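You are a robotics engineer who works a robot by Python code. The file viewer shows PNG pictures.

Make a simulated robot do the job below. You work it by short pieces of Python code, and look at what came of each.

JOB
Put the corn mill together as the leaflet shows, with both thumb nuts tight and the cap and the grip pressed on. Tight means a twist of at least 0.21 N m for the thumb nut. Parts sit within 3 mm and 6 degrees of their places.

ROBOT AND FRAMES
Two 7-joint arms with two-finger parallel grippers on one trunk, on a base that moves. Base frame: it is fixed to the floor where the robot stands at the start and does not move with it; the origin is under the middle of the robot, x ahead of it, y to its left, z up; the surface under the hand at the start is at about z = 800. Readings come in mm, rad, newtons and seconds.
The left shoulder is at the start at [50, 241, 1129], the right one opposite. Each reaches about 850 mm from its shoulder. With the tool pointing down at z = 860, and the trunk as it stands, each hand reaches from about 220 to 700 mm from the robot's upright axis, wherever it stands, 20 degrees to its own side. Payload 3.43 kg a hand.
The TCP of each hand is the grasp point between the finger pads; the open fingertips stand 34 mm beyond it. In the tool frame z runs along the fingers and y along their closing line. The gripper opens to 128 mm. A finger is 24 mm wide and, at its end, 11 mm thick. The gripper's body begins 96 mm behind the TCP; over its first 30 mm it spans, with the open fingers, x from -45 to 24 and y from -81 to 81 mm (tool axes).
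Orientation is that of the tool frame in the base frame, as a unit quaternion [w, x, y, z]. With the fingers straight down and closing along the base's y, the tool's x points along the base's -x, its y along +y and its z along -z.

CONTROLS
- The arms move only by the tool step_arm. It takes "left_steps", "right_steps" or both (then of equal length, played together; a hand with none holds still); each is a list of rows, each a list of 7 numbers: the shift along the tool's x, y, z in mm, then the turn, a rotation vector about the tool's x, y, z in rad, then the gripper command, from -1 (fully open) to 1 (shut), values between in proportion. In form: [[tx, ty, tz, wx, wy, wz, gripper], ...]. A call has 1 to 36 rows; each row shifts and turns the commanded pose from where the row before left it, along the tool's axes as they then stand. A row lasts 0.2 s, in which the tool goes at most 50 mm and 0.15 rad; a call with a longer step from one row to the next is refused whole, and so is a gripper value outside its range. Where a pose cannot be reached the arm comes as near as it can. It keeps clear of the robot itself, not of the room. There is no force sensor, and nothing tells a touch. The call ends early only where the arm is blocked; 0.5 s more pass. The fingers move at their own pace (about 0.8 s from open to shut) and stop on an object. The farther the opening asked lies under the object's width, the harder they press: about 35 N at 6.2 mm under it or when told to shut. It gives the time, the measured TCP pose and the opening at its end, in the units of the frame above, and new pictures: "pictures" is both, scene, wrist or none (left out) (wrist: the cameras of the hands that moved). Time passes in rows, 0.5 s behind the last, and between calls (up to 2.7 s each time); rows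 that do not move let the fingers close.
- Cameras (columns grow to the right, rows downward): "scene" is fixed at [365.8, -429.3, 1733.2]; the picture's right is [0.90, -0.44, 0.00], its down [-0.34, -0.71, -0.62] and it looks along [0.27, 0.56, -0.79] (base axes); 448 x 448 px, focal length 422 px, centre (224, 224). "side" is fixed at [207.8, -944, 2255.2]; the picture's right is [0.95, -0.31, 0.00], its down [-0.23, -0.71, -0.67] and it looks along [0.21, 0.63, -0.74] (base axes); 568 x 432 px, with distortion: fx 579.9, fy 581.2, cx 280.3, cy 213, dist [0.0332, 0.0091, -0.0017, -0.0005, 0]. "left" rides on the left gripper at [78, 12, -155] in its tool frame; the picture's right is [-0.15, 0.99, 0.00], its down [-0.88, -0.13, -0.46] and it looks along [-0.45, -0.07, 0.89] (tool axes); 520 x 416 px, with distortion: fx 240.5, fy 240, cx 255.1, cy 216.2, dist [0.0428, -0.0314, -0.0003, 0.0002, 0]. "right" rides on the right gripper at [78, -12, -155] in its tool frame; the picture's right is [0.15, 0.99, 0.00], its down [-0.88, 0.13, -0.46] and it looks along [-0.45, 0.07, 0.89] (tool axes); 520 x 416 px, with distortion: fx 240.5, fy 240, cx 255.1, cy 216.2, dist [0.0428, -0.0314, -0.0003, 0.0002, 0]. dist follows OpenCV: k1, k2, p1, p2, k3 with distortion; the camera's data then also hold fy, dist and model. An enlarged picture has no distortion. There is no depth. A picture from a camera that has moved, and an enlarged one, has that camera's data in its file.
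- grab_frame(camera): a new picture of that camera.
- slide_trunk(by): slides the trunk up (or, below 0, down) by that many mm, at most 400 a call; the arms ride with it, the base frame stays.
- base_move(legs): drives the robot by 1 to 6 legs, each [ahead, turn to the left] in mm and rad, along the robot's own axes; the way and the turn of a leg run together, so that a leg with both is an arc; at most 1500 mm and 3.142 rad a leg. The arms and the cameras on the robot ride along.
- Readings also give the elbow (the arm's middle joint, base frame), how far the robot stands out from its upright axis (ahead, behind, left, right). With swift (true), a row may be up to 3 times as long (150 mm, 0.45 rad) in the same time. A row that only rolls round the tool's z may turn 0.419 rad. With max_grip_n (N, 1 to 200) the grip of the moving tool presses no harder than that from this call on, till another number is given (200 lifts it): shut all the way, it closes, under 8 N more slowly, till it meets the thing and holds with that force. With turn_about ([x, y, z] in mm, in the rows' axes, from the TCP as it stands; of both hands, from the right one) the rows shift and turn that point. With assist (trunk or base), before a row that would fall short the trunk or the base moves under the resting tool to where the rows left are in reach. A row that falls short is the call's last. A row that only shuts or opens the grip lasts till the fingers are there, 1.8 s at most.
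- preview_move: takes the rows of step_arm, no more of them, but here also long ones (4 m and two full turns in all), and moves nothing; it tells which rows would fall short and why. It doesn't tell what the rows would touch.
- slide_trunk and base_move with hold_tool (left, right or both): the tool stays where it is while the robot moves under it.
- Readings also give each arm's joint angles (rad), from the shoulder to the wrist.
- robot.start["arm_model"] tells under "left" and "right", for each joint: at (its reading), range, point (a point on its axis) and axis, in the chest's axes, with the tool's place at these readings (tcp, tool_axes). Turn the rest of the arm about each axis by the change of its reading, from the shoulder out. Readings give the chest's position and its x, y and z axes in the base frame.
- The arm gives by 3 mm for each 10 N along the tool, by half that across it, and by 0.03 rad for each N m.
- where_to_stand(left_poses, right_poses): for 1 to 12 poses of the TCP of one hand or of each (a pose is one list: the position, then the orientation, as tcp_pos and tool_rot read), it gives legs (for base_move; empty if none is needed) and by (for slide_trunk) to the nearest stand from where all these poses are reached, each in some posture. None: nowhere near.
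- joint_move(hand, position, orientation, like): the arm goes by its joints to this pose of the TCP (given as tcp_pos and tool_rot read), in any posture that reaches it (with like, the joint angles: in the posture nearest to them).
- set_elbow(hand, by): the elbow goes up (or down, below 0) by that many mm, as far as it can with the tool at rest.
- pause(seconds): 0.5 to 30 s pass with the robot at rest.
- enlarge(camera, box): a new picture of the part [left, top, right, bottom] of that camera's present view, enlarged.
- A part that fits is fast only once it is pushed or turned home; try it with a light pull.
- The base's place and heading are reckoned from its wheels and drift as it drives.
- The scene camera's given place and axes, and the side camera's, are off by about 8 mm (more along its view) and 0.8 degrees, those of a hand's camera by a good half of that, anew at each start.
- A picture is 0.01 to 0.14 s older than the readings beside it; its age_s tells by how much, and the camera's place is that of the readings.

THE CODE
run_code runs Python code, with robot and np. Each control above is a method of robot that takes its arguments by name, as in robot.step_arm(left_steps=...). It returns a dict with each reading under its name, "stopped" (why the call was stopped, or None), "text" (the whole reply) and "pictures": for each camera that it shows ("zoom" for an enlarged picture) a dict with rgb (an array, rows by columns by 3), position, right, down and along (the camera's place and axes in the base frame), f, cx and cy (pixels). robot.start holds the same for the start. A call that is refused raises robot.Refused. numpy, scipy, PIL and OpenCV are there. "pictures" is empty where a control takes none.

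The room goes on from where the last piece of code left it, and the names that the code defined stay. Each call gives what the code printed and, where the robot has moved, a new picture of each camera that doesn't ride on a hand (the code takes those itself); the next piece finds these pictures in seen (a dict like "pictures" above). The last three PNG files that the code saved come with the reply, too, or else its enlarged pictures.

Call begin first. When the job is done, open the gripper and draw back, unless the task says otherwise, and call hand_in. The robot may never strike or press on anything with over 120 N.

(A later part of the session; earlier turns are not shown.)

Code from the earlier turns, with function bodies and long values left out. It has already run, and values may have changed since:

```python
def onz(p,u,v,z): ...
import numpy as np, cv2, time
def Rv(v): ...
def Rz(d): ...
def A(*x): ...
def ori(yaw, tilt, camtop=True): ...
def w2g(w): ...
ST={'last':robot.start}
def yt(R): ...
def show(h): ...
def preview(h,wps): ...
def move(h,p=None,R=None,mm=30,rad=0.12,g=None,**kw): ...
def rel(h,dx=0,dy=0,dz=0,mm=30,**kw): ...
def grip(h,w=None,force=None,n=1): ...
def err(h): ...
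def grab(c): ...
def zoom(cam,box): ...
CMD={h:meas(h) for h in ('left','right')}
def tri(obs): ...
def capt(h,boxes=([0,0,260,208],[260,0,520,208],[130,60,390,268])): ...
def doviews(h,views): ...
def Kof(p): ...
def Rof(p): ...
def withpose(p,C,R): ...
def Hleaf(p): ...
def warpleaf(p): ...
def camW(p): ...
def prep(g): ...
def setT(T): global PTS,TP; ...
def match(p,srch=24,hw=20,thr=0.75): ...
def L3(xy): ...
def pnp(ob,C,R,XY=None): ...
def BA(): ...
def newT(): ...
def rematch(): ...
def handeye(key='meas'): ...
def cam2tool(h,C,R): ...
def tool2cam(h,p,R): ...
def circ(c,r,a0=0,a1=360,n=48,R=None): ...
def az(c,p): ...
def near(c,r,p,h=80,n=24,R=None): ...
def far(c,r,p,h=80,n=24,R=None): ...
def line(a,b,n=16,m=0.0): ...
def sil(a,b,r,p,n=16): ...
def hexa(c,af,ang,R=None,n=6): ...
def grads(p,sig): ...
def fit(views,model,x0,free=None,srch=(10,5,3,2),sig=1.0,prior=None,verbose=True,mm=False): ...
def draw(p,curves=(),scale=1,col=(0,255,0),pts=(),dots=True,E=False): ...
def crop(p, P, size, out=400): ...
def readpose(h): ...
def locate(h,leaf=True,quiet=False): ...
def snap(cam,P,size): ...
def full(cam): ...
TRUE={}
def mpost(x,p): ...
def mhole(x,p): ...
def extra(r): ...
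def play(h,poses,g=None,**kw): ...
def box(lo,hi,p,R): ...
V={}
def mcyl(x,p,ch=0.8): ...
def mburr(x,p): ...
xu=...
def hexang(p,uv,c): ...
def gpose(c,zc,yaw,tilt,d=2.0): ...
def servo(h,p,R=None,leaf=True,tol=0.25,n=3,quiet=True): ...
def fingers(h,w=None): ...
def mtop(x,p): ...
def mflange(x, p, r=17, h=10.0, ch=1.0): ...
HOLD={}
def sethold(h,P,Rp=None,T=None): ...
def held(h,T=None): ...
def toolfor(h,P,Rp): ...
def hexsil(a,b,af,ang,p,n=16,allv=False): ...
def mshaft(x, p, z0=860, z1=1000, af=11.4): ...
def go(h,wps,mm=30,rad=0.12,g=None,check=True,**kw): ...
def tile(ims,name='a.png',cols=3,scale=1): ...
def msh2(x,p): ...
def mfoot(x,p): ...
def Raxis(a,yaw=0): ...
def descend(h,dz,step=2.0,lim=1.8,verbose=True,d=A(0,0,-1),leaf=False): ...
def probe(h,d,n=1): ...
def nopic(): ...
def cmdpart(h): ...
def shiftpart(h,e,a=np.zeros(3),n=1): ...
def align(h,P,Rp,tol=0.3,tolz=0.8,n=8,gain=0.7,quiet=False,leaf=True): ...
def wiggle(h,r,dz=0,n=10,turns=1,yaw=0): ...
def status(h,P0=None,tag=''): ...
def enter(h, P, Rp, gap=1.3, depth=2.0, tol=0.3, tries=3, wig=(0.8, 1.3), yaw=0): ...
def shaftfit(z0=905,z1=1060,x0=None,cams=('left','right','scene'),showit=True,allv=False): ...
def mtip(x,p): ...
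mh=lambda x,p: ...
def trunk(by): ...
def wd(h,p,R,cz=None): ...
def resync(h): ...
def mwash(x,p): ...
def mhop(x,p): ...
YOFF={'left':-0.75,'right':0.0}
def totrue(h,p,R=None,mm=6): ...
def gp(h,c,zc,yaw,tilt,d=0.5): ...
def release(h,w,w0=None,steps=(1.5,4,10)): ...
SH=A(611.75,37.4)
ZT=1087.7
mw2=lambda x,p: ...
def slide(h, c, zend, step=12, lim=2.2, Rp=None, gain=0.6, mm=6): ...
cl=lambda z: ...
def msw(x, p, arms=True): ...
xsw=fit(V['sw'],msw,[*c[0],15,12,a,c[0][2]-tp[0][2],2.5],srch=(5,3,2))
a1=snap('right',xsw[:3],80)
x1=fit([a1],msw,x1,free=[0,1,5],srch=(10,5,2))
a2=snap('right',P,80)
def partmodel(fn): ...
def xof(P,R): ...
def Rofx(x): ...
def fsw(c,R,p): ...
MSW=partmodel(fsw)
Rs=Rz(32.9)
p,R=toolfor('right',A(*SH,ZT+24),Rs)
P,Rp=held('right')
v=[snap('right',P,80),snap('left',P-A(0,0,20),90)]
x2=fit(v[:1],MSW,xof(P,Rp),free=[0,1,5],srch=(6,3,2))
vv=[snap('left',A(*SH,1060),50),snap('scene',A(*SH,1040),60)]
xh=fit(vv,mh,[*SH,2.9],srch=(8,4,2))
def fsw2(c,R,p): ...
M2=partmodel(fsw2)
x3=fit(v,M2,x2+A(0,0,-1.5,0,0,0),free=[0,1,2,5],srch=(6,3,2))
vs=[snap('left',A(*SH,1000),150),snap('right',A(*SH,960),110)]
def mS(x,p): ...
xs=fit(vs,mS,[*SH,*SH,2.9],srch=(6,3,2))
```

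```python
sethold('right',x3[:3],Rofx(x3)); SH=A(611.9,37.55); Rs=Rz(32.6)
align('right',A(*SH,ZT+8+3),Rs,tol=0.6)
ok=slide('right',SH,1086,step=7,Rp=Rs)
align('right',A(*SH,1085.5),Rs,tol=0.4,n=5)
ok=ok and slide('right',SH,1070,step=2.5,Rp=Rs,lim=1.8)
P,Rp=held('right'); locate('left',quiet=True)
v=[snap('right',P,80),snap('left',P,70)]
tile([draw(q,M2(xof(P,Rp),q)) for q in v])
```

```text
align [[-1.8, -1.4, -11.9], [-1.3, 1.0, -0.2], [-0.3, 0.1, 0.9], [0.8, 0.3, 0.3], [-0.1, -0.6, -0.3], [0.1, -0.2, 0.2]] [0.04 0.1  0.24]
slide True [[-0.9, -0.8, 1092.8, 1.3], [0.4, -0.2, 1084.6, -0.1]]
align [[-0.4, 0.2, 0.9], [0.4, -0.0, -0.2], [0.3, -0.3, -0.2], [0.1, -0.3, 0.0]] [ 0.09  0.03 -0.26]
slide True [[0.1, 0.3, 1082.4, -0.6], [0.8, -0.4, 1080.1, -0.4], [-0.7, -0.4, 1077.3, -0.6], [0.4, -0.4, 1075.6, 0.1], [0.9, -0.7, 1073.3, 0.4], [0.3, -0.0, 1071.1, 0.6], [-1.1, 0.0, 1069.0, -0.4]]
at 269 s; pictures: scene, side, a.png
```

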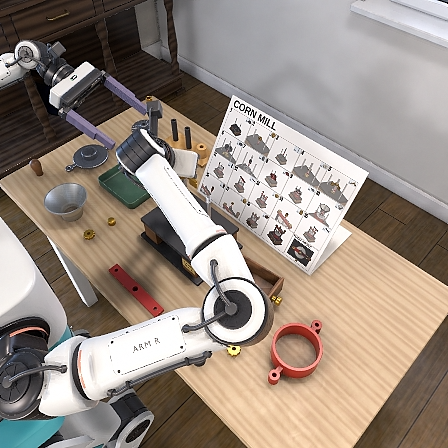

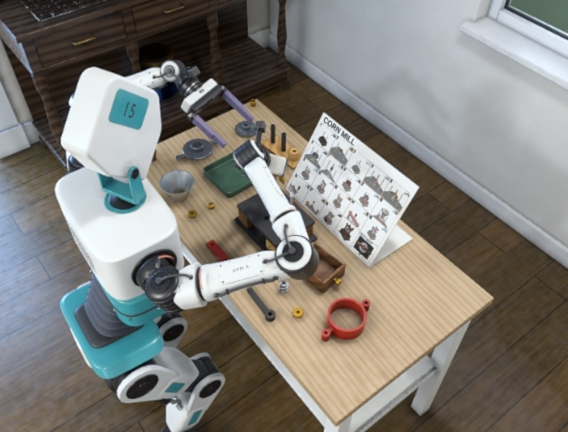

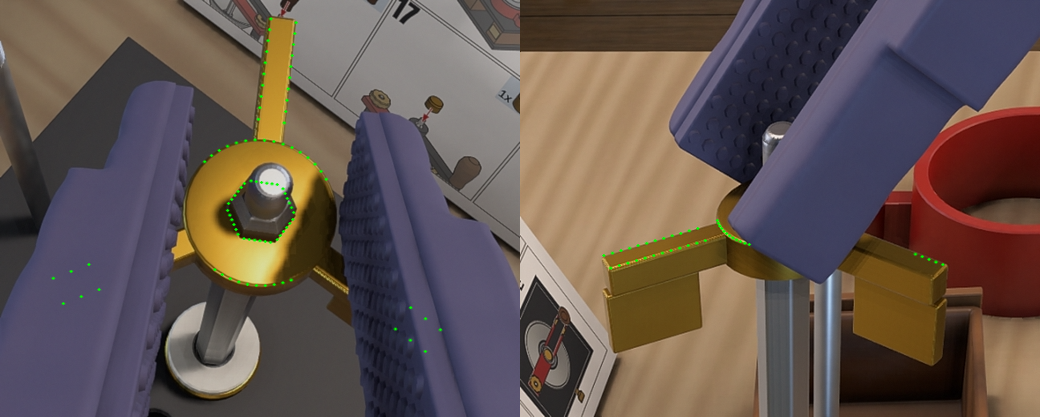

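```python
p,R=toolfor('right',A(*SH,909),Rs); t=preview('right',[(p,R)])['text']; print(t); assert 'every' in t
Rs=Rz(31.9)
ok=slide('right',SH,914,step=20,Rp=Rs,mm=8)
ok=ok and slide('right',SH,906,step=1.5,Rp=Rs,lim=1.5)
P,Rp=held('right'); locate('left',quiet=True); show('right')
v=[snap('right',P,100),snap('left',P,90)]
tile([draw(q,M2(xof(P,Rp),q)) for q in v])
```

```text
every row is in reach
slide True [[-0.3, 0.2, 1049.6, 0.6], [-0.4, -0.0, 1029.0, 0.0], [0.7, 0.2, 1010.0, 1.0], [0.4, 0.0, 990.0, 1.0], [0.2, -0.6, 968.9, -0.1], [-0.4, 0.4, 948.7, -0.3], [0.3, 0.1, 930.7, 1.7], [0.4, 0.3, 911.2, -1.1]]
slide False [[0.3, -0.1, 910.6, 0.9], [0.4, -0.2, 910.2, 2.0]]
right p [600.8  29.6 940.2] yaw/tilt/roll [32.3 42.4  0.2] w 29.6 q [ 1.65  0.6  -1.68  2.08 -2.19  1.08  1.1 ] elb [ 415. -351. 1139.] chestz 1121.0 stop None
at 277 s; pictures: scene, side, a.png
```

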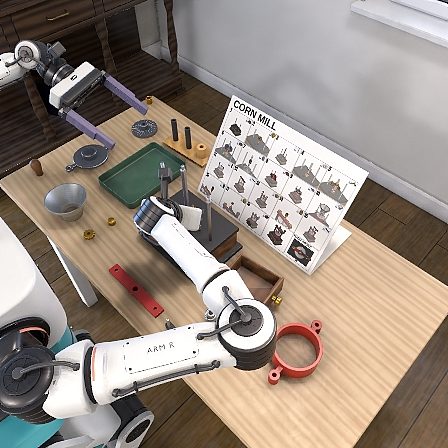

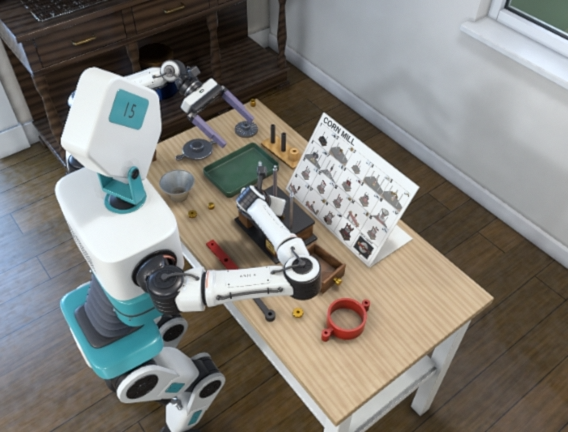

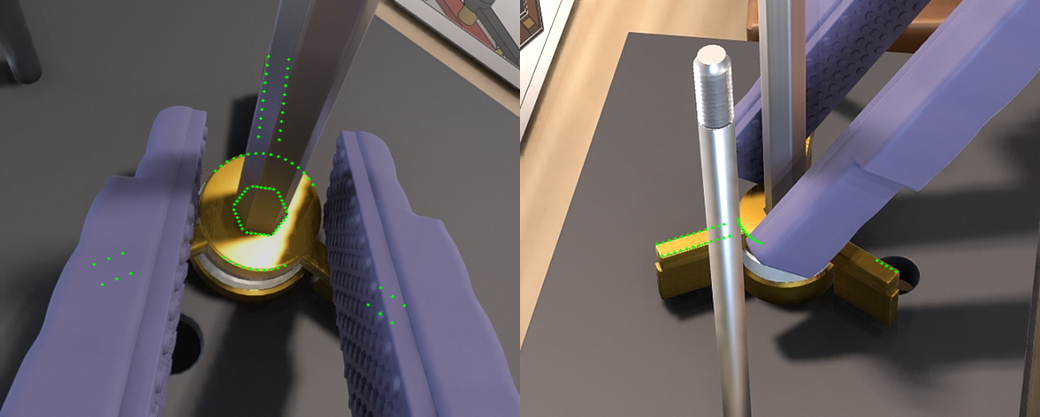

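```python
shiftpart('right',A(0,0,1.5)); release('right',44)
p,R=CMD['right']; go('right',[(p-R[:,2]*25+A(0,0,10),None),(p-R[:,2]*70+A(0,0,30),None)],mm=12)
go('right',[(A(520,-60,1130),None),(A(560,-200,1100),ori(60,60))],g=-1)
go('left',[(A(640,380,1080),ori(-10,45)),(A(770,495,900),ori(14,42))],g=w2g(50)); locate('left',leaf=False); show('left')
def fburr(c,R,p):
    z=R[:,2]; return [circ(c-z*15.2,44.05,n=60,R=R),circ(c-z*0.9,13,R=R,n=30)]+hexa(c,11.8,0,R)
MB=partmodel(fburr)
v=[snap('left',xu[:3],105),snap('scene',xu[:3],105)]
xbu=fit(v[:1],MB,[xu[0],xu[1],826,0,0,26],free=[0,1,2,5],srch=(8,4,2))
tile([draw(q,MB(xbu,q)) for q in v]+[snap('scene',A(*SH,900),70)['rgb']])
```

```text
left p [771.3 495.9 900.2] yaw/tilt/roll [14.  41.9 -0.1] w 49.9 q [ 1.36  1.03 -1.4   1.4  -2.16  0.97  0.77] elb [ 332.  548. 1084.] chestz 1121.0 stop None
fit [809.01 504.75 826.3    0.     0.    26.21] med 0.21 inl 0.92
at 291 s; pictures: scene, side, a.png
```

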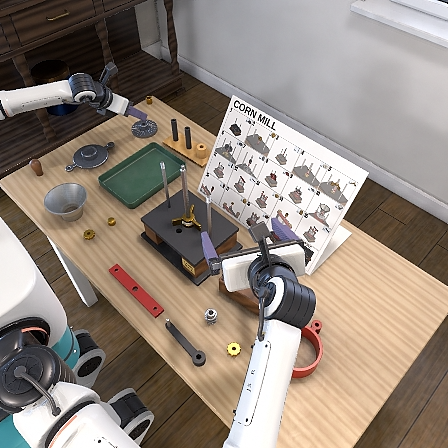

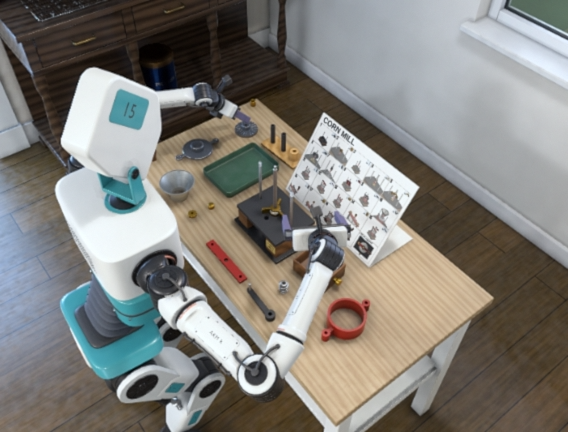

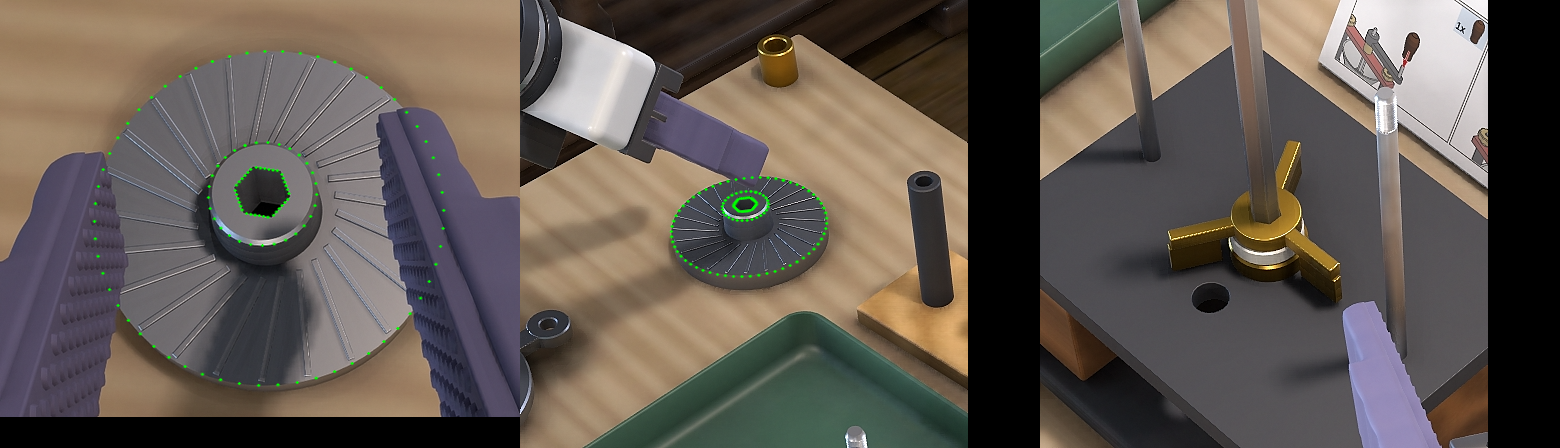

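```python
lib=r'''
def pick(h,M,x,zc,yaw,tilt,d,size,wopen,wmin,force=35,free=(0,1,5),lift=40,pre=10,gc=None,leaf=False):
    gc=gc or (lambda x:x[:2]); free=list(free)
    p,R=gp(h,gc(x),zc,yaw,tilt,d); go(h,[(p+A(0,0,pre),R)],mm=12,g=w2g(wopen)); locate(h,leaf,quiet=True)
    a0=snap(h,x[:3],size); x0=fit([a0],M,x,free=free,srch=(10,5,2)); ST['ims']=[draw(a0,M(x0,a0))]; tile(ST['ims'])
    assert np.linalg.norm(x0[:2]-x[:2])<3.5 and len(a0['E'])>0.5*sum(len(c) for c in M(x0,a0)),'part not where expected'
    p,R=gp(h,gc(x0),zc,yaw,tilt,d); totrue(h,p,R); locate(h,leaf,quiet=True); print('at grasp',TRUE[h][0]-p)
    a0=snap(h,x[:3],size); x1=fit([a0],M,x0,free=free,srch=(10,5,2)); ST['ims']=[draw(a0,M(x1,a0))]; tile(ST['ims'])
    assert np.linalg.norm(x0[:2]-x1[:2])<3 and len(a0['E'])>0.5*sum(len(c) for c in M(x0,a0)),'part not where expected'
    grip(h,None,force=force); locate(h,leaf,quiet=True); print('width',ST['last'][h+'_width'])
    a1=snap(h,x[:3],size); x1=fit([a1],M,x1,free=free,srch=(10,5,2)); sethold(h,x1[:3],Rofx(x1)); ST['ims'].append(draw(a1,M(x1,a1))); tile(ST['ims'])
    assert ST['last'][h+'_width']>wmin
    rel(h,dz=lift,mm=10); locate(h,leaf,quiet=True); xe=xof(*held(h))
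    a2=snap(h,xe[:3],size); x2=fit([a2],M,xe,free=free,srch=(8,4,2)); print('slip',x2-xe,'hold',HOLD[h][0],'w',ST['last'][h+'_width']); ST['ims'].append(draw(a2,M(x2,a2))); tile(ST['ims'])
    return x2
'''
open('lib12.py','w').write(lib); exec(lib)
pick('left',MB,xbu,813.0,14,42,0.5,105,48,20,pre=18)
```

```text
fit [809.11 504.16 826.3    0.     0.    26.57] med 0.22 inl 0.94
at grasp [-0.02  2.07  0.12]
fit [808.86 504.35 826.3    0.     0.    26.47] med 0.23 inl 0.90
width 23.8
fit [810.2  505.61 826.3    0.     0.    21.78] med 0.54 inl 0.85
fit [809.77 506.78 865.59   0.04   0.3   17.49] med 0.38 inl 0.91
slip [-0.03  0.04  0.    0.    0.   -4.18] hold [-1.99 -0.73 25.16] w 23.8
at 296 s; pictures: scene, side, a.png
```

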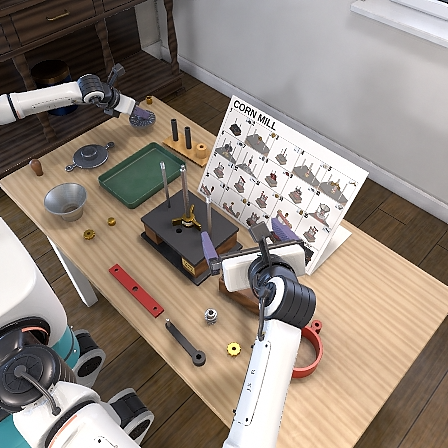

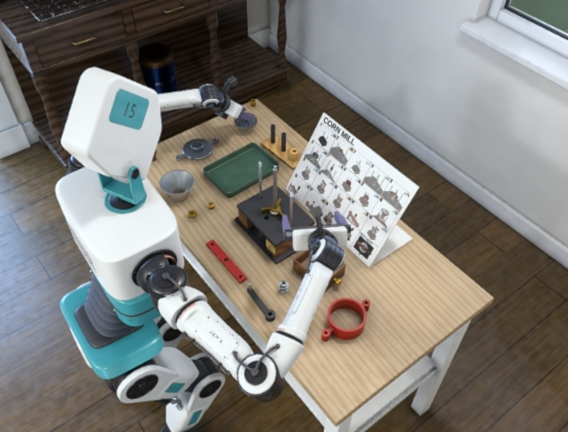

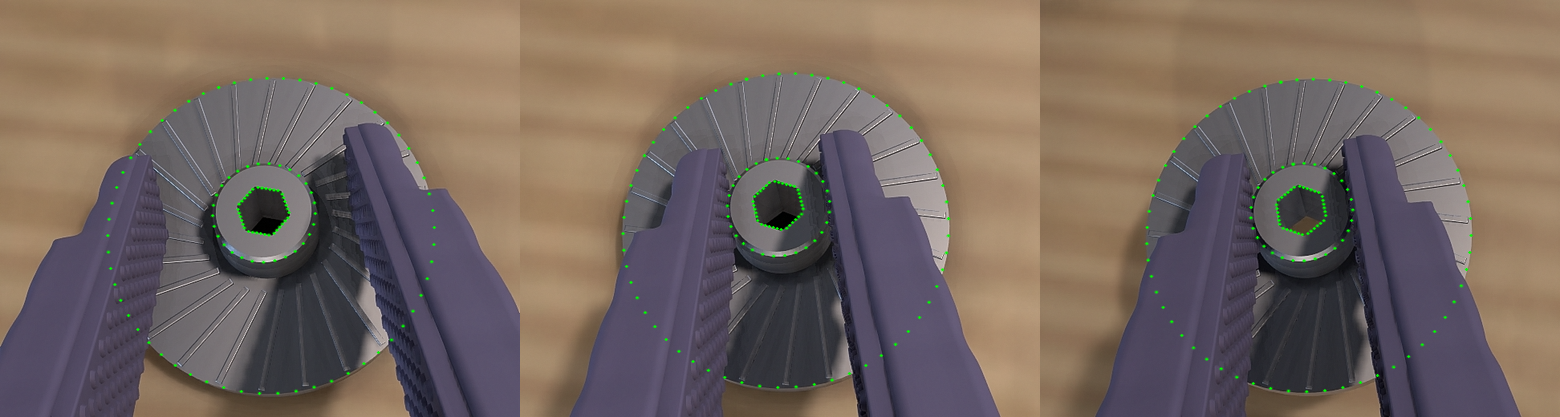

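```python
P,Rp=held('left'); a=snap('left',P,30)
MH=partmodel(lambda c,R,p:hexa(c,11.8,0,R,n=14))
x=xof(P,Rp); x[5]=16; x=fit([a],MH,x,free=[0,1,5],srch=(10,6,3,2)); sethold('left',x[:3],Rofx(x))
im0=draw(a,MH(x,a))
Rb=Rz(2.0-0); Rb=Rz(2.0)
p,R=toolfor('left',A(*SH,ZT+26+10),Rb); print(yt(R))
go('left',[(A(720,450,1000),None),(A(580,260,1170),ori(-5,42)),(p+A(0,0,25),R)]); go('left',[(p,R)],mm=10)
locate('right'); locate('left'); show('left'); P,Rp=held('left')
v=[snap('left',P,30),snap('left',P,105),snap('right',P-A(0,0,25),100)]
def fb2(c,R,p):
    z=R[:,2]
    if p is v[0]: return hexa(c,11.8,0,R,n=14)
    if p is v[1]: return [far(c-z*15.2,44.05,p,60,30,R)]
    return [near(c-z*15.2,44.05,p,85,40,R),near(c-z*26,44.05,p,85,40,R)]
M2=partmodel(fb2)
x2=fit(v,M2,xof(P,Rp),srch=(6,3,2),prior=[.01,.01,.01,1,1,.01]); print(xof(P,Rp))
vs=[snap('right',A(*SH,1000),150),snap('scene',A(*SH,990),110),snap('left',A(*SH,930),60)]
mS2=lambda x,p:hexsil([x[0],x[1],920],[x[2],x[3],1068],11.0,x[4],p,30,allv=True)
xs=fit(vs[:2],mS2,[*SH,*SH,2.4],srch=(6,3,2),prior=[.5,.5,.5,.5,0])
tile([im0]+[draw(q,M2(x2,q)) for q in v]+[draw(q,mS2(xs,q)) for q in vs[:2]])
```

```text
fit [809.8  506.84 865.59   0.04   0.3   14.63] med 0.21 inl 1.00
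(np.float64(1.8840080580614122), np.float64(42.299985239775424), np.float64(-0.08337652794740787))
right leaf n 201 med 0.06 true-read [-0.4  -0.98 -0.12] [ 0.1  -0.1  -0.02]
left leaf n 142 med 0.05 true-read [-0.22 -0.69  0.35] [-0.01  0.05 -0.04]
left p [ 597.4   37.3 1141.5] yaw/tilt/roll [ 2.  42.5 -0.3] w 23.8 q [ 2.02  0.18 -1.42  1.7  -1.84  1.74  1.51] elb [ 432.  325. 1261.] chestz 1121.6 stop None
fit [ 613.11   37.28 1122.86   -0.26   -0.59    1.99] med 0.21 inl 0.82
[ 613.31   37.33 1122.3     0.14   -0.16    2.08]
fit [611.78  37.06 611.52  36.48   1.65] med 0.24 inl 0.94
at 304 s; pictures: scene, side, a.png
```

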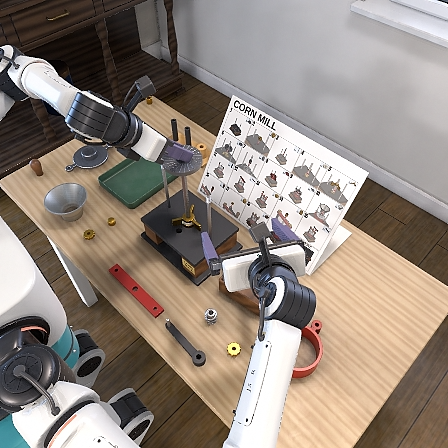

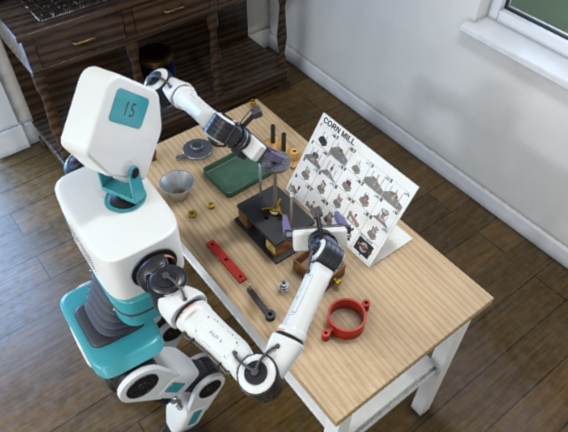

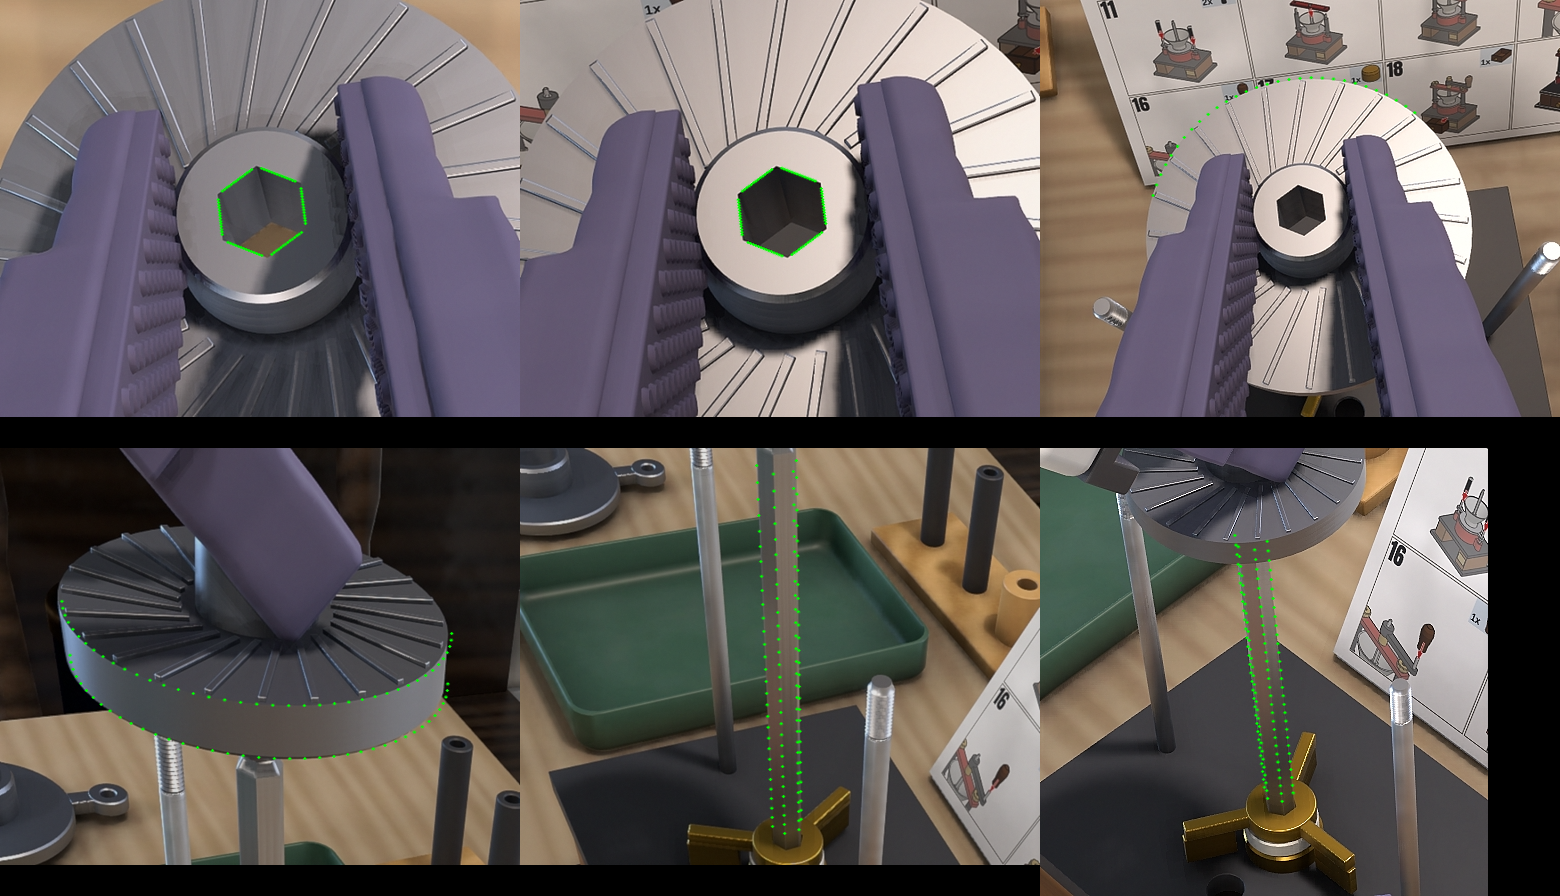

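```python
x2[3:5]=0.5*(x2[3:5]+xof(P,Rp)[3:5]); sethold('left',x2[:3],Rofx(x2)); SH=A(611.8,37.3); Rb=Rz(1.9)
align('left',A(*SH,ZT+26+2.5),Rb,tol=0.5)
ok=slide('left',SH,1104,step=4,Rp=Rb,lim=1.8)
ok=ok and slide('left',SH,1085,step=2.5,Rp=Rb,lim=1.8)
P,Rp=held('left'); locate('right',quiet=True)
v=[snap('left',P,30),snap('left',P,105),snap('right',P-A(0,0,25),100)]
tile([draw(q,M2(xof(P,Rp),q)) for q in v])
```

```text
align [[-1.3, 0.0, -6.7], [0.3, -0.5, -0.9], [-0.0, 0.1, 0.7]] [ 0.06 -0.04 -0.05]
slide True [[0.4, -0.7, 1111.2, -0.2], [0.5, 0.8, 1107.6, 0.1], [0.2, 0.3, 1103.8, -0.1]]
slide True [[-0.4, -0.7, 1101.2, -0.0], [0.4, 0.9, 1098.2, -0.6], [0.1, -0.9, 1095.7, -0.6], [0.0, -0.7, 1093.7, -0.1], [0.1, 0.4, 1091.9, 0.7], [0.2, -0.1, 1088.9, 0.1], [0.4, 0.0, 1086.7, 0.4], [-0.2, 0.5, 1083.9, -0.7]]
at 311 s; pictures: scene, side, a.png
```

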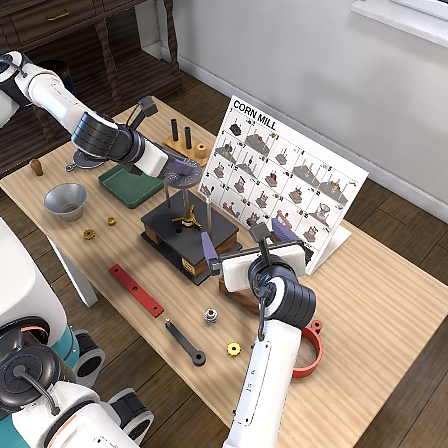

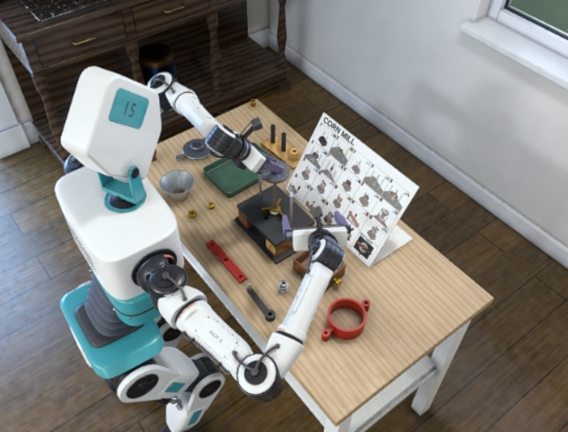

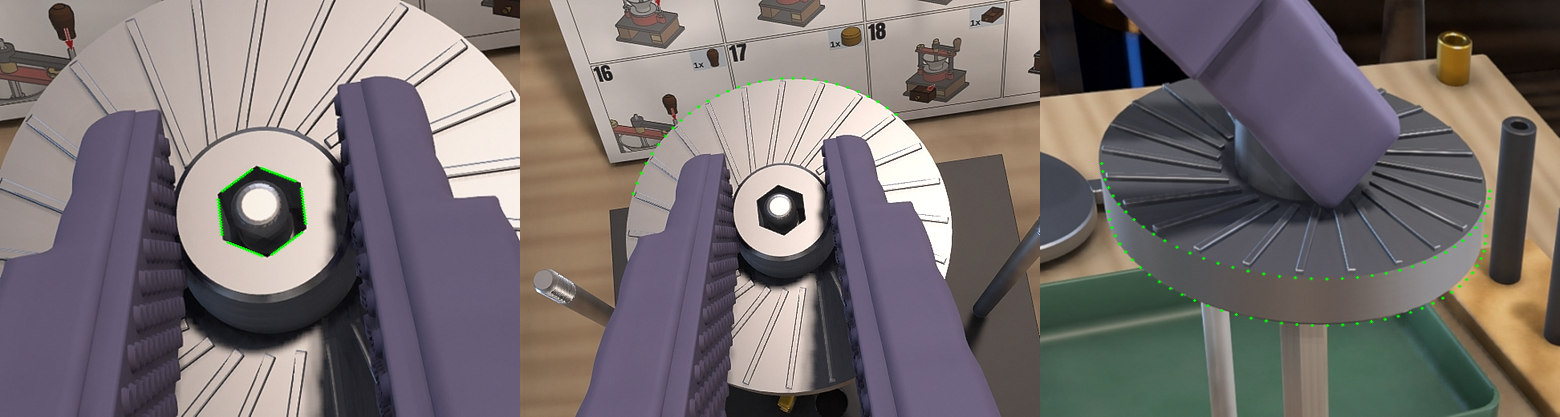

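```python
p,R=toolfor('left',A(*SH,935),Rb); t=preview('left',[(p,R)])['text']; print(t); assert 'every' in t
SH=A(611.9,37.45)
ok=slide('left',SH,940,step=20,Rp=Rb,mm=8)
ok=ok and slide('left',SH,932,step=1.5,Rp=Rb,lim=1.6)
P,Rp=held('left'); locate('right',quiet=True); show('left')
v=[snap('left',P,30),snap('left',P,105),snap('right',P-A(0,0,25),100)]
tile([draw(q,M2(xof(P,Rp),q)) for q in v[1:]])
```

```text
every row is in reach
slide True [[0.2, -0.8, 1063.8, -0.1], [0.5, 0.1, 1044.2, 0.4], [-1.1, -0.2, 1024.3, 0.4], [-0.4, 0.4, 1004.7, 0.8], [0.8, 0.3, 984.5, 0.6], [-0.4, 0.2, 965.5, 1.6], [-0.6, -0.1, 944.3, 0.4], [0.3, -0.5, 941.8, 2.2], [0.0, 0.1, 939.7, 1.8]]
slide False [[1.1, -0.0, 938.7, 0.5], [0.1, -0.5, 936.7, -0.0], [0.2, -0.3, 936.6, 1.4], [0.1, -0.2, 936.6, 2.9]]
left p [596.3  36.3 955.6] yaw/tilt/roll [ 1.6 42.4 -0. ] w 23.8 q [ 1.75  0.18 -1.71  1.91 -2.16  1.57  1.79] elb [ 461.  327. 1174.] chestz 1120.3 stop None
at 323 s; pictures: scene, side, a.png
```

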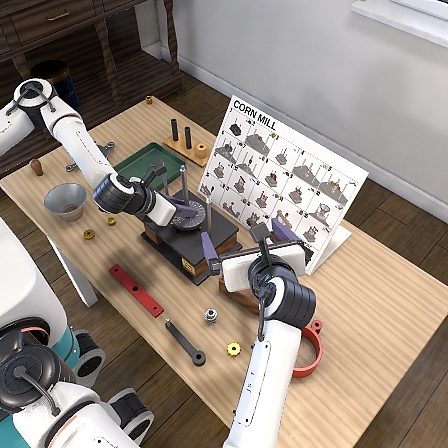

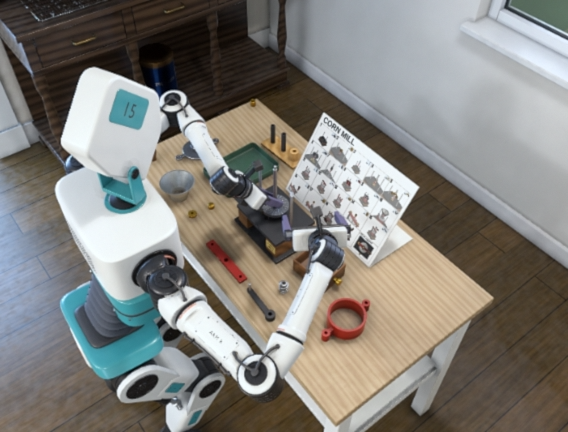

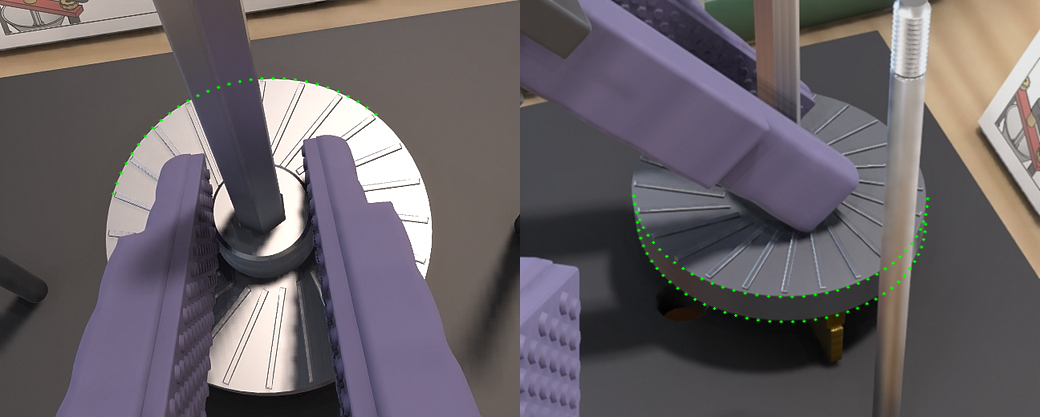

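```python
shiftpart('left',A(0,0,2)); release('left',44)
p,R=CMD['left']; go('left',[(p-R[:,2]*25+A(0,0,10),None),(p-R[:,2]*70+A(0,0,30),None)],mm=12)
go('left',[(A(530,90,1130),ori(-15,50)),(A(590,240,1110),ori(-70,62))],g=-1)
locate('left'); locate('right')
def millcheck(cams,z0=960,z1=1068,x0=None,posts=True):
    vs=[snap(k,A(*SH,(z0+z1)/2),150) for k in cams]
    m=lambda x,p:hexsil([x[0],x[1],z0],[x[2],x[3],z1],11.0,x[4],p,30,allv=True)
    xs=fit(vs,m,[*SH,*SH,2.0] if x0 is None else x0,srch=(6,3,2)); ims=[]
    if posts:
        mp=lambda x,p:sil([x[0],x[1],z0],[x[0],x[1],1025],4.0,p)
        a=fit(vs,mp,PL,srch=(5,3,2)); b=fit(vs,mp,PR,srch=(5,3,2))
        return xs,a,b,[draw(q,m(xs,q)+mp(a,q)+mp(b,q)) for q in vs]
    return xs,[draw(q,m(xs,q)) for q in vs]
PL=A(609.95,114.56); PR=A(614.72,-41.2)
xs,a,b,ims=millcheck(['left','right','scene'])
c0=onz(V['auger'][0],795-520,229,840); print(c0,onz(V['auger'][0],795-520,229,835))
v=[V['auger'][0],snap('scene',A(495,-160,830),70),snap('side',A(495,-160,830),70)]
tile(ims+[q['rgb'] for q in v])
```

```text
left leaf n 107 med 0.03 true-read [-0.26  0.11 -0.87] [ 0.   -0.03  0.08]
right leaf n 201 med 0.06 true-read [-0.52 -0.88  0.1 ] [ 0.15 -0.11  0.  ]
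fit [609.39  38.84 612.13  34.14   2.23] med 0.79 inl 0.64
fit [609.83 114.52] med 0.27 inl 0.95
fit [614.65 -41.31] med 0.22 inl 1.00
[ 496.08 -170.4   840.  ] [ 495.63 -169.32  835.  ]
at 332 s; pictures: scene, side, a.png
```

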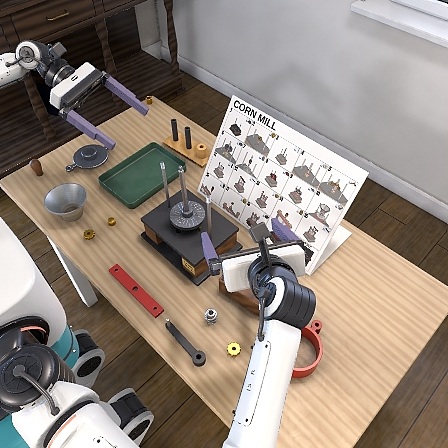

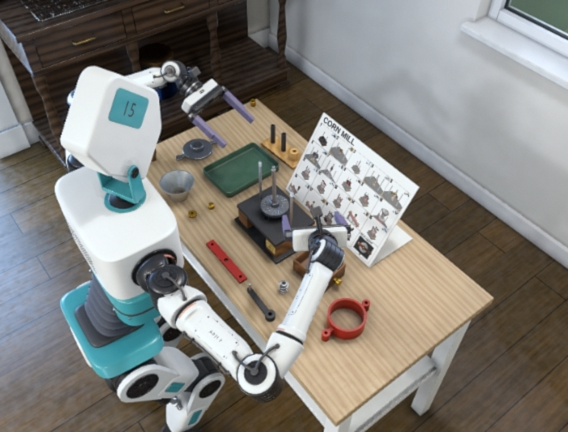

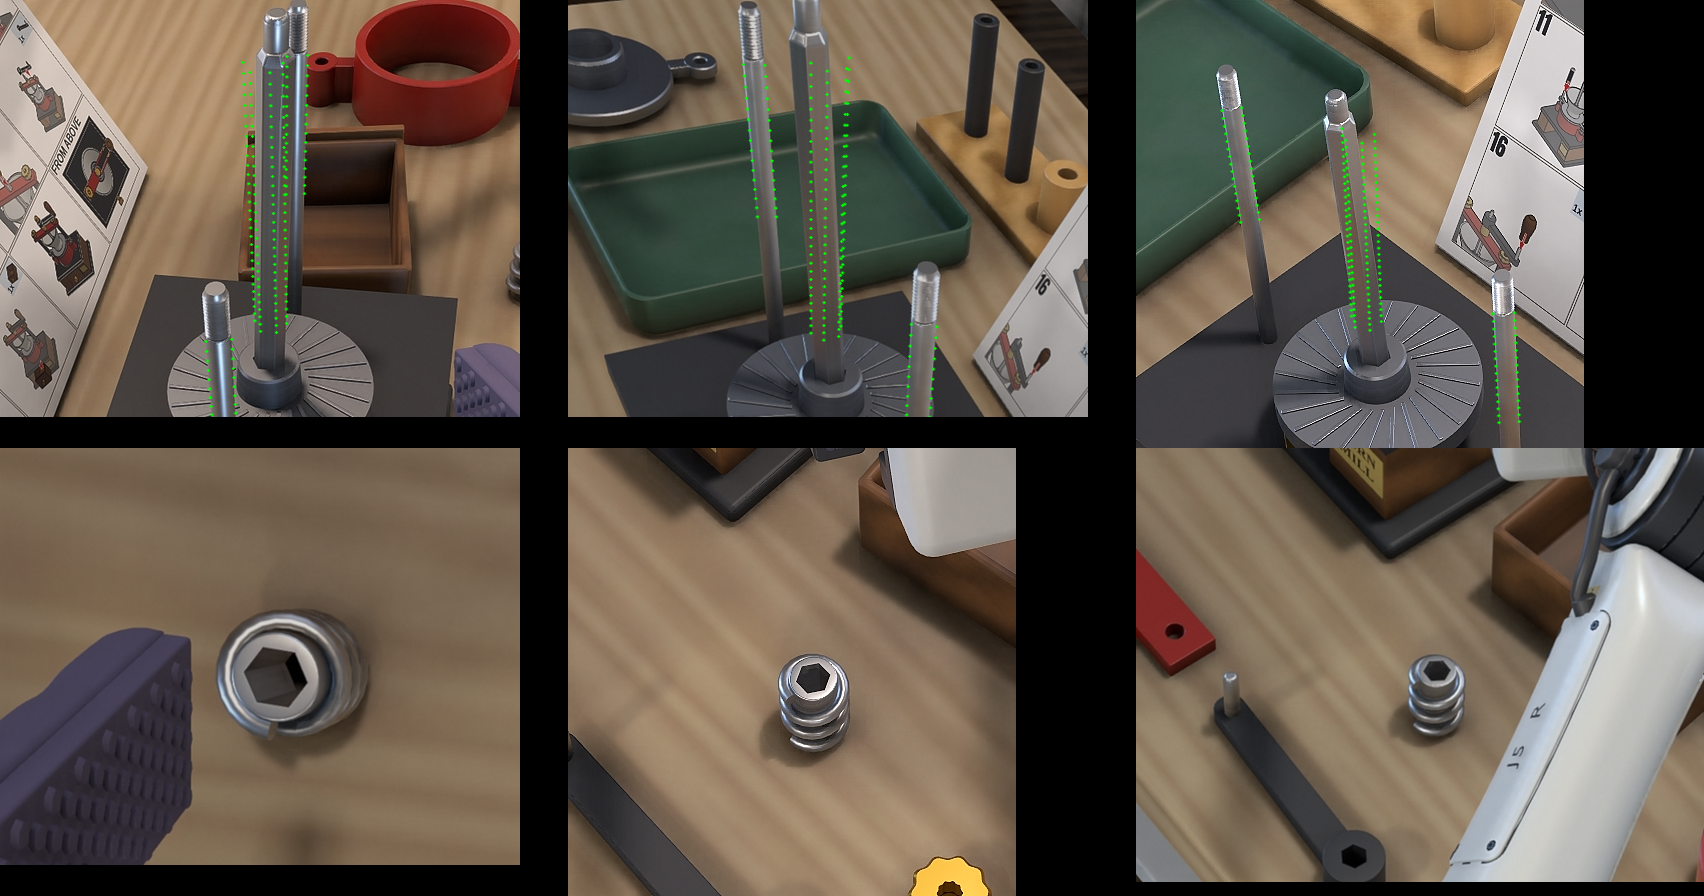

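```python
vs=[snap(k,A(*SH,1014),150) for k in ['left','right','scene']]
t_=tri([(vs[0],276,12),(vs[2],200,95)]); print(t_)
xs,ims=millcheck(['left','right','scene'],x0=[*(SH+(t_[0][:2]-SH)*0.38),*(SH+(t_[0][:2]-SH)*0.9),2.0],posts=False)
c=tri([(v[0],275,229),(v[1],245,230)]); print(c)
def fau(c,R,p): return hexa(c,11.8,0,R,n=10)+[circ(c,8.5,R=R,n=30)]
MA=partmodel(fau)
print([hexang(v[0],uv,c[0]) for uv in [(307,231),(243,227),(261,199),(293,201),(289,258),(257,256)]])
xa=fit(v[:2],MA,[*c[0],0,0,hexang(v[0],(307,231),c[0])[0]],free=[0,1,2,5],srch=(4,3,2))
tile(ims+[draw(q,MA(xa,q)+sil([*xa[:2],802],[*xa[:2],xa[2]-3],12.5,q)) for q in v[:2]])
```

```text
(array([ 607.  ,   38.3 , 1086.89]), array([0.13, 0.13]))
fit [609.76  37.97 607.02  38.36   1.08] med 0.35 inl 0.89
(array([ 496.  , -170.22,  839.53]), array([0.08, 0.08]))
[(np.float64(34.54473726487042), np.float64(11.827939171572982)), (np.float64(34.09147908025356), np.float64(11.525095895851033)), (np.float64(29.6497284872502), np.float64(11.76340979533472)), (np.float64(32.53119355999654), np.float64(12.522131138751933)), (np.float64(31.859691183308883), np.float64(11.582897719411022)), (np.float64(32.49806861768778), np.float64(12.074752510835438))]
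fit [ 496.03 -170.27  839.61    0.      0.     28.59] med 0.43 inl 0.89
at 332 s; pictures: a.png
```

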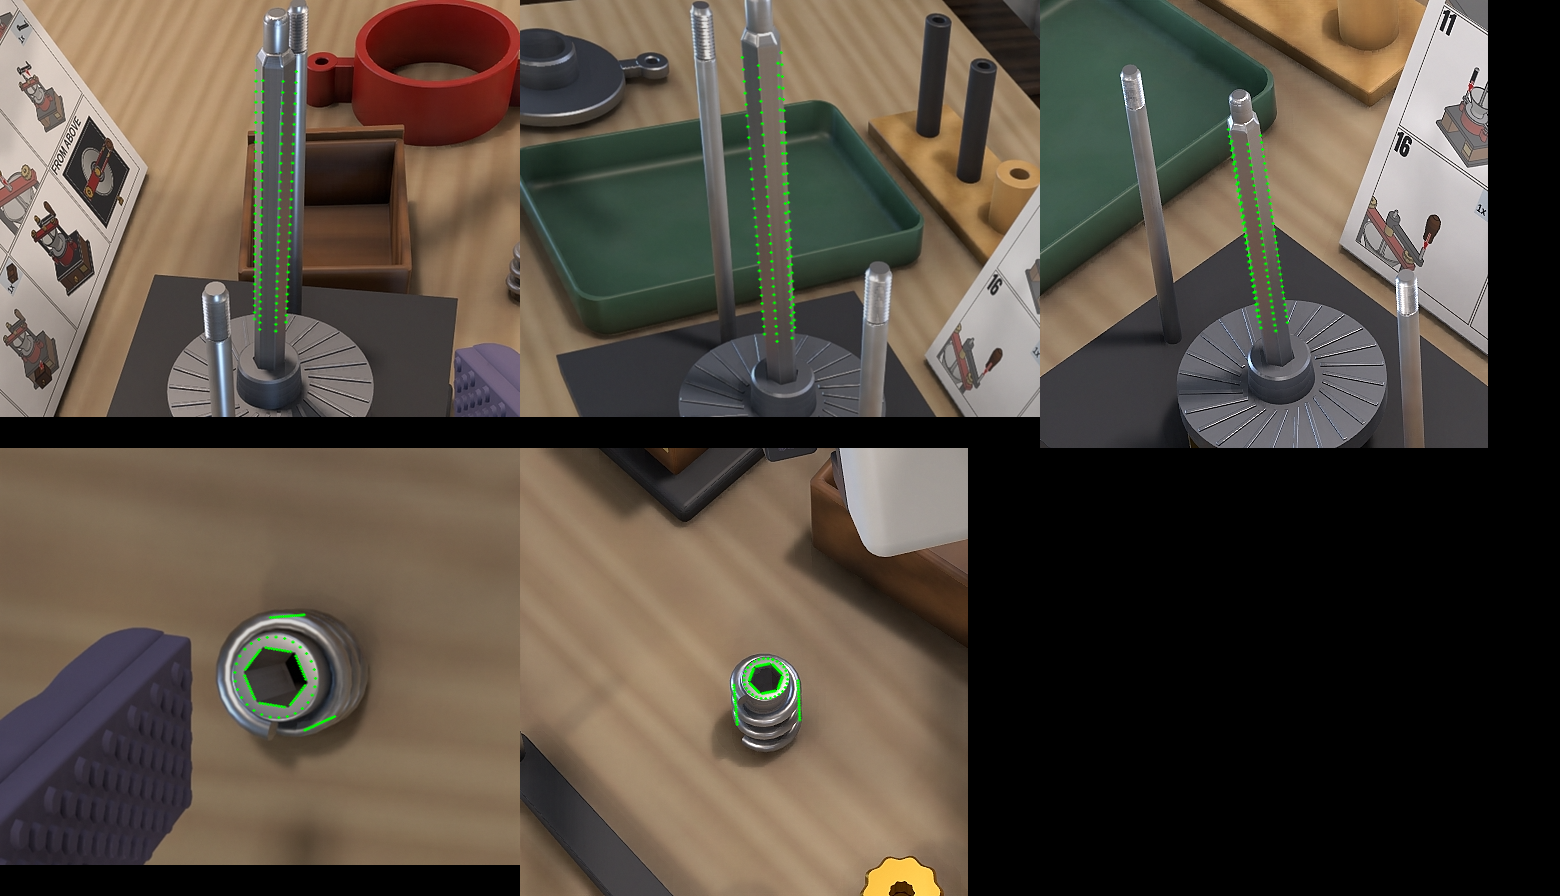

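```python
def fau(c,R,p): return hexa(c,11.8,0,R,n=12)
MA=partmodel(fau); xa[5]=30.5
p,R=gp('right',xa,803,90,42,0.5)
go('right',[(A(520,-230,1000),ori(80,45)),(p+A(0,0,60),R)],g=w2g(50)); show('right')
x2=pick('right',MA,xa,803,90,42,0.5,50,50,15,pre=20,force=30)
```

```text
right p [ 499.  -183.4  896.1] yaw/tilt/roll [89.9 42.   0.3] w 50.5 q [ 1.33  1.34 -1.47  1.92 -1.    1.11 -1.19] elb [ 237. -486. 1106.] chestz 1125.9 stop None
fit [ 495.79 -170.82  839.61    0.      0.     28.  ] med 0.39 inl 1.00
at grasp [-0.45  0.27  1.47]
fit [ 495.06 -169.94  839.61    0.      0.     28.  ] med 0.30 inl 1.00
width 24.6
fit [ 494.62 -170.13  839.61    0.      0.     31.27] med 0.40 inl 1.00
fit [ 495.28 -170.54  879.89    0.01   -0.03   31.22] med 0.36 inl 1.00
slip [ 0.02 -0.    0.    0.    0.   -0.03] hold [12.39 -0.7   8.55] w 24.6
at 341 s; pictures: scene, side, a.png
```

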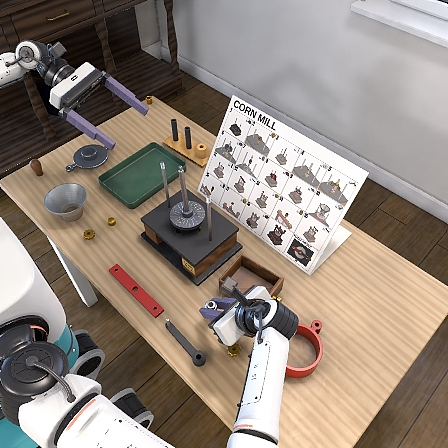

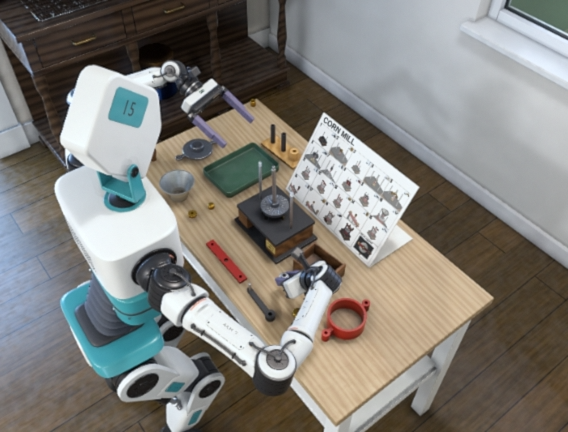

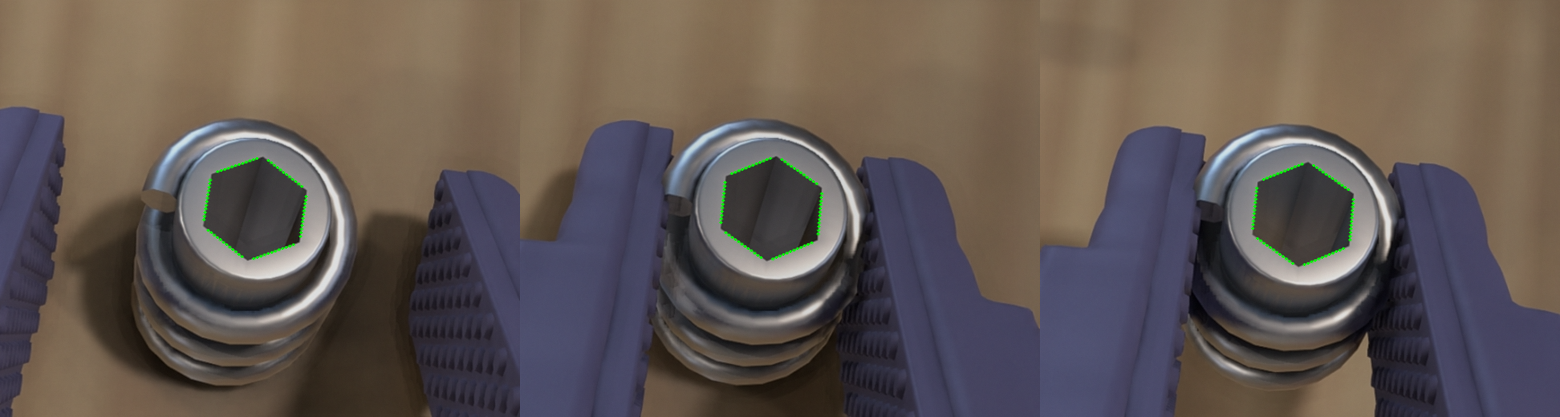

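```python
def axline(xs,z0=960,z1=1068): return (lambda z: xs[:2]+(xs[2:4]-xs[:2])*(z-z0)/(z1-z0)), A(*(xs[2:4]-xs[:2]),z1-z0)
cl,ax=axline(xs); Ra=Raxis(ax,-58.9)
p,R=toolfor('right',A(*cl(ZT+50),ZT+50),Ra); print(yt(R))
go('right',[(A(520,-200,1030),ori(70,42)),(A(560,-90,1170),ori(30,42)),(p+A(0,0,20),R)]); go('right',[(p,R)],mm=10)
locate('left'); locate('right'); show('right'); P,Rp=held('right')
v=[snap('right',P,40),snap('left',P-A(0,0,35),80)]
x2=fit(v[:1],MA,xof(P,Rp),free=[0,1,5],srch=(6,3,2)); print(xof(P,Rp))
def fau2(c,R,p): z=R[:,2]; return [circ(c,9,R=R,n=30),near(c-z*39.6,9,p,85,20,R)]+sil(c-z*3,c-z*36,12.7,p)
tile([draw(v[0],MA(x2,v[0])),draw(v[1],partmodel(fau2)(x2,v[1])+mtip([*cl(ZT),ZT,2.8],v[1]),scale=1.5)])
```

```text
(np.float64(0.14927799367384914), np.float64(43.426137085466635), np.float64(-0.1227808014074513))
left leaf n 107 med 0.03 true-read [-0.47  0.72 -0.47] [-0.02  0.05  0.05]
right leaf n 170 med 0.06 true-read [ 0.43 -0.34  1.44] [0.05 0.   0.03]
right p [ 591.4   37.9 1134.2] yaw/tilt/roll [ 0.3 43.8 -0.1] w 24.6 q [ 2.08  0.29 -1.47  1.83 -1.8   1.64  1.51] elb [ 413. -264. 1265.] chestz 1118.9 stop None
fit [ 606.59   37.99 1138.19   -0.17   -1.75  -58.76] med 0.59 inl 0.79
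[ 606.62   38.01 1138.19   -0.17   -1.75  -58.74]
at 347 s; pictures: scene, side, a.png
```

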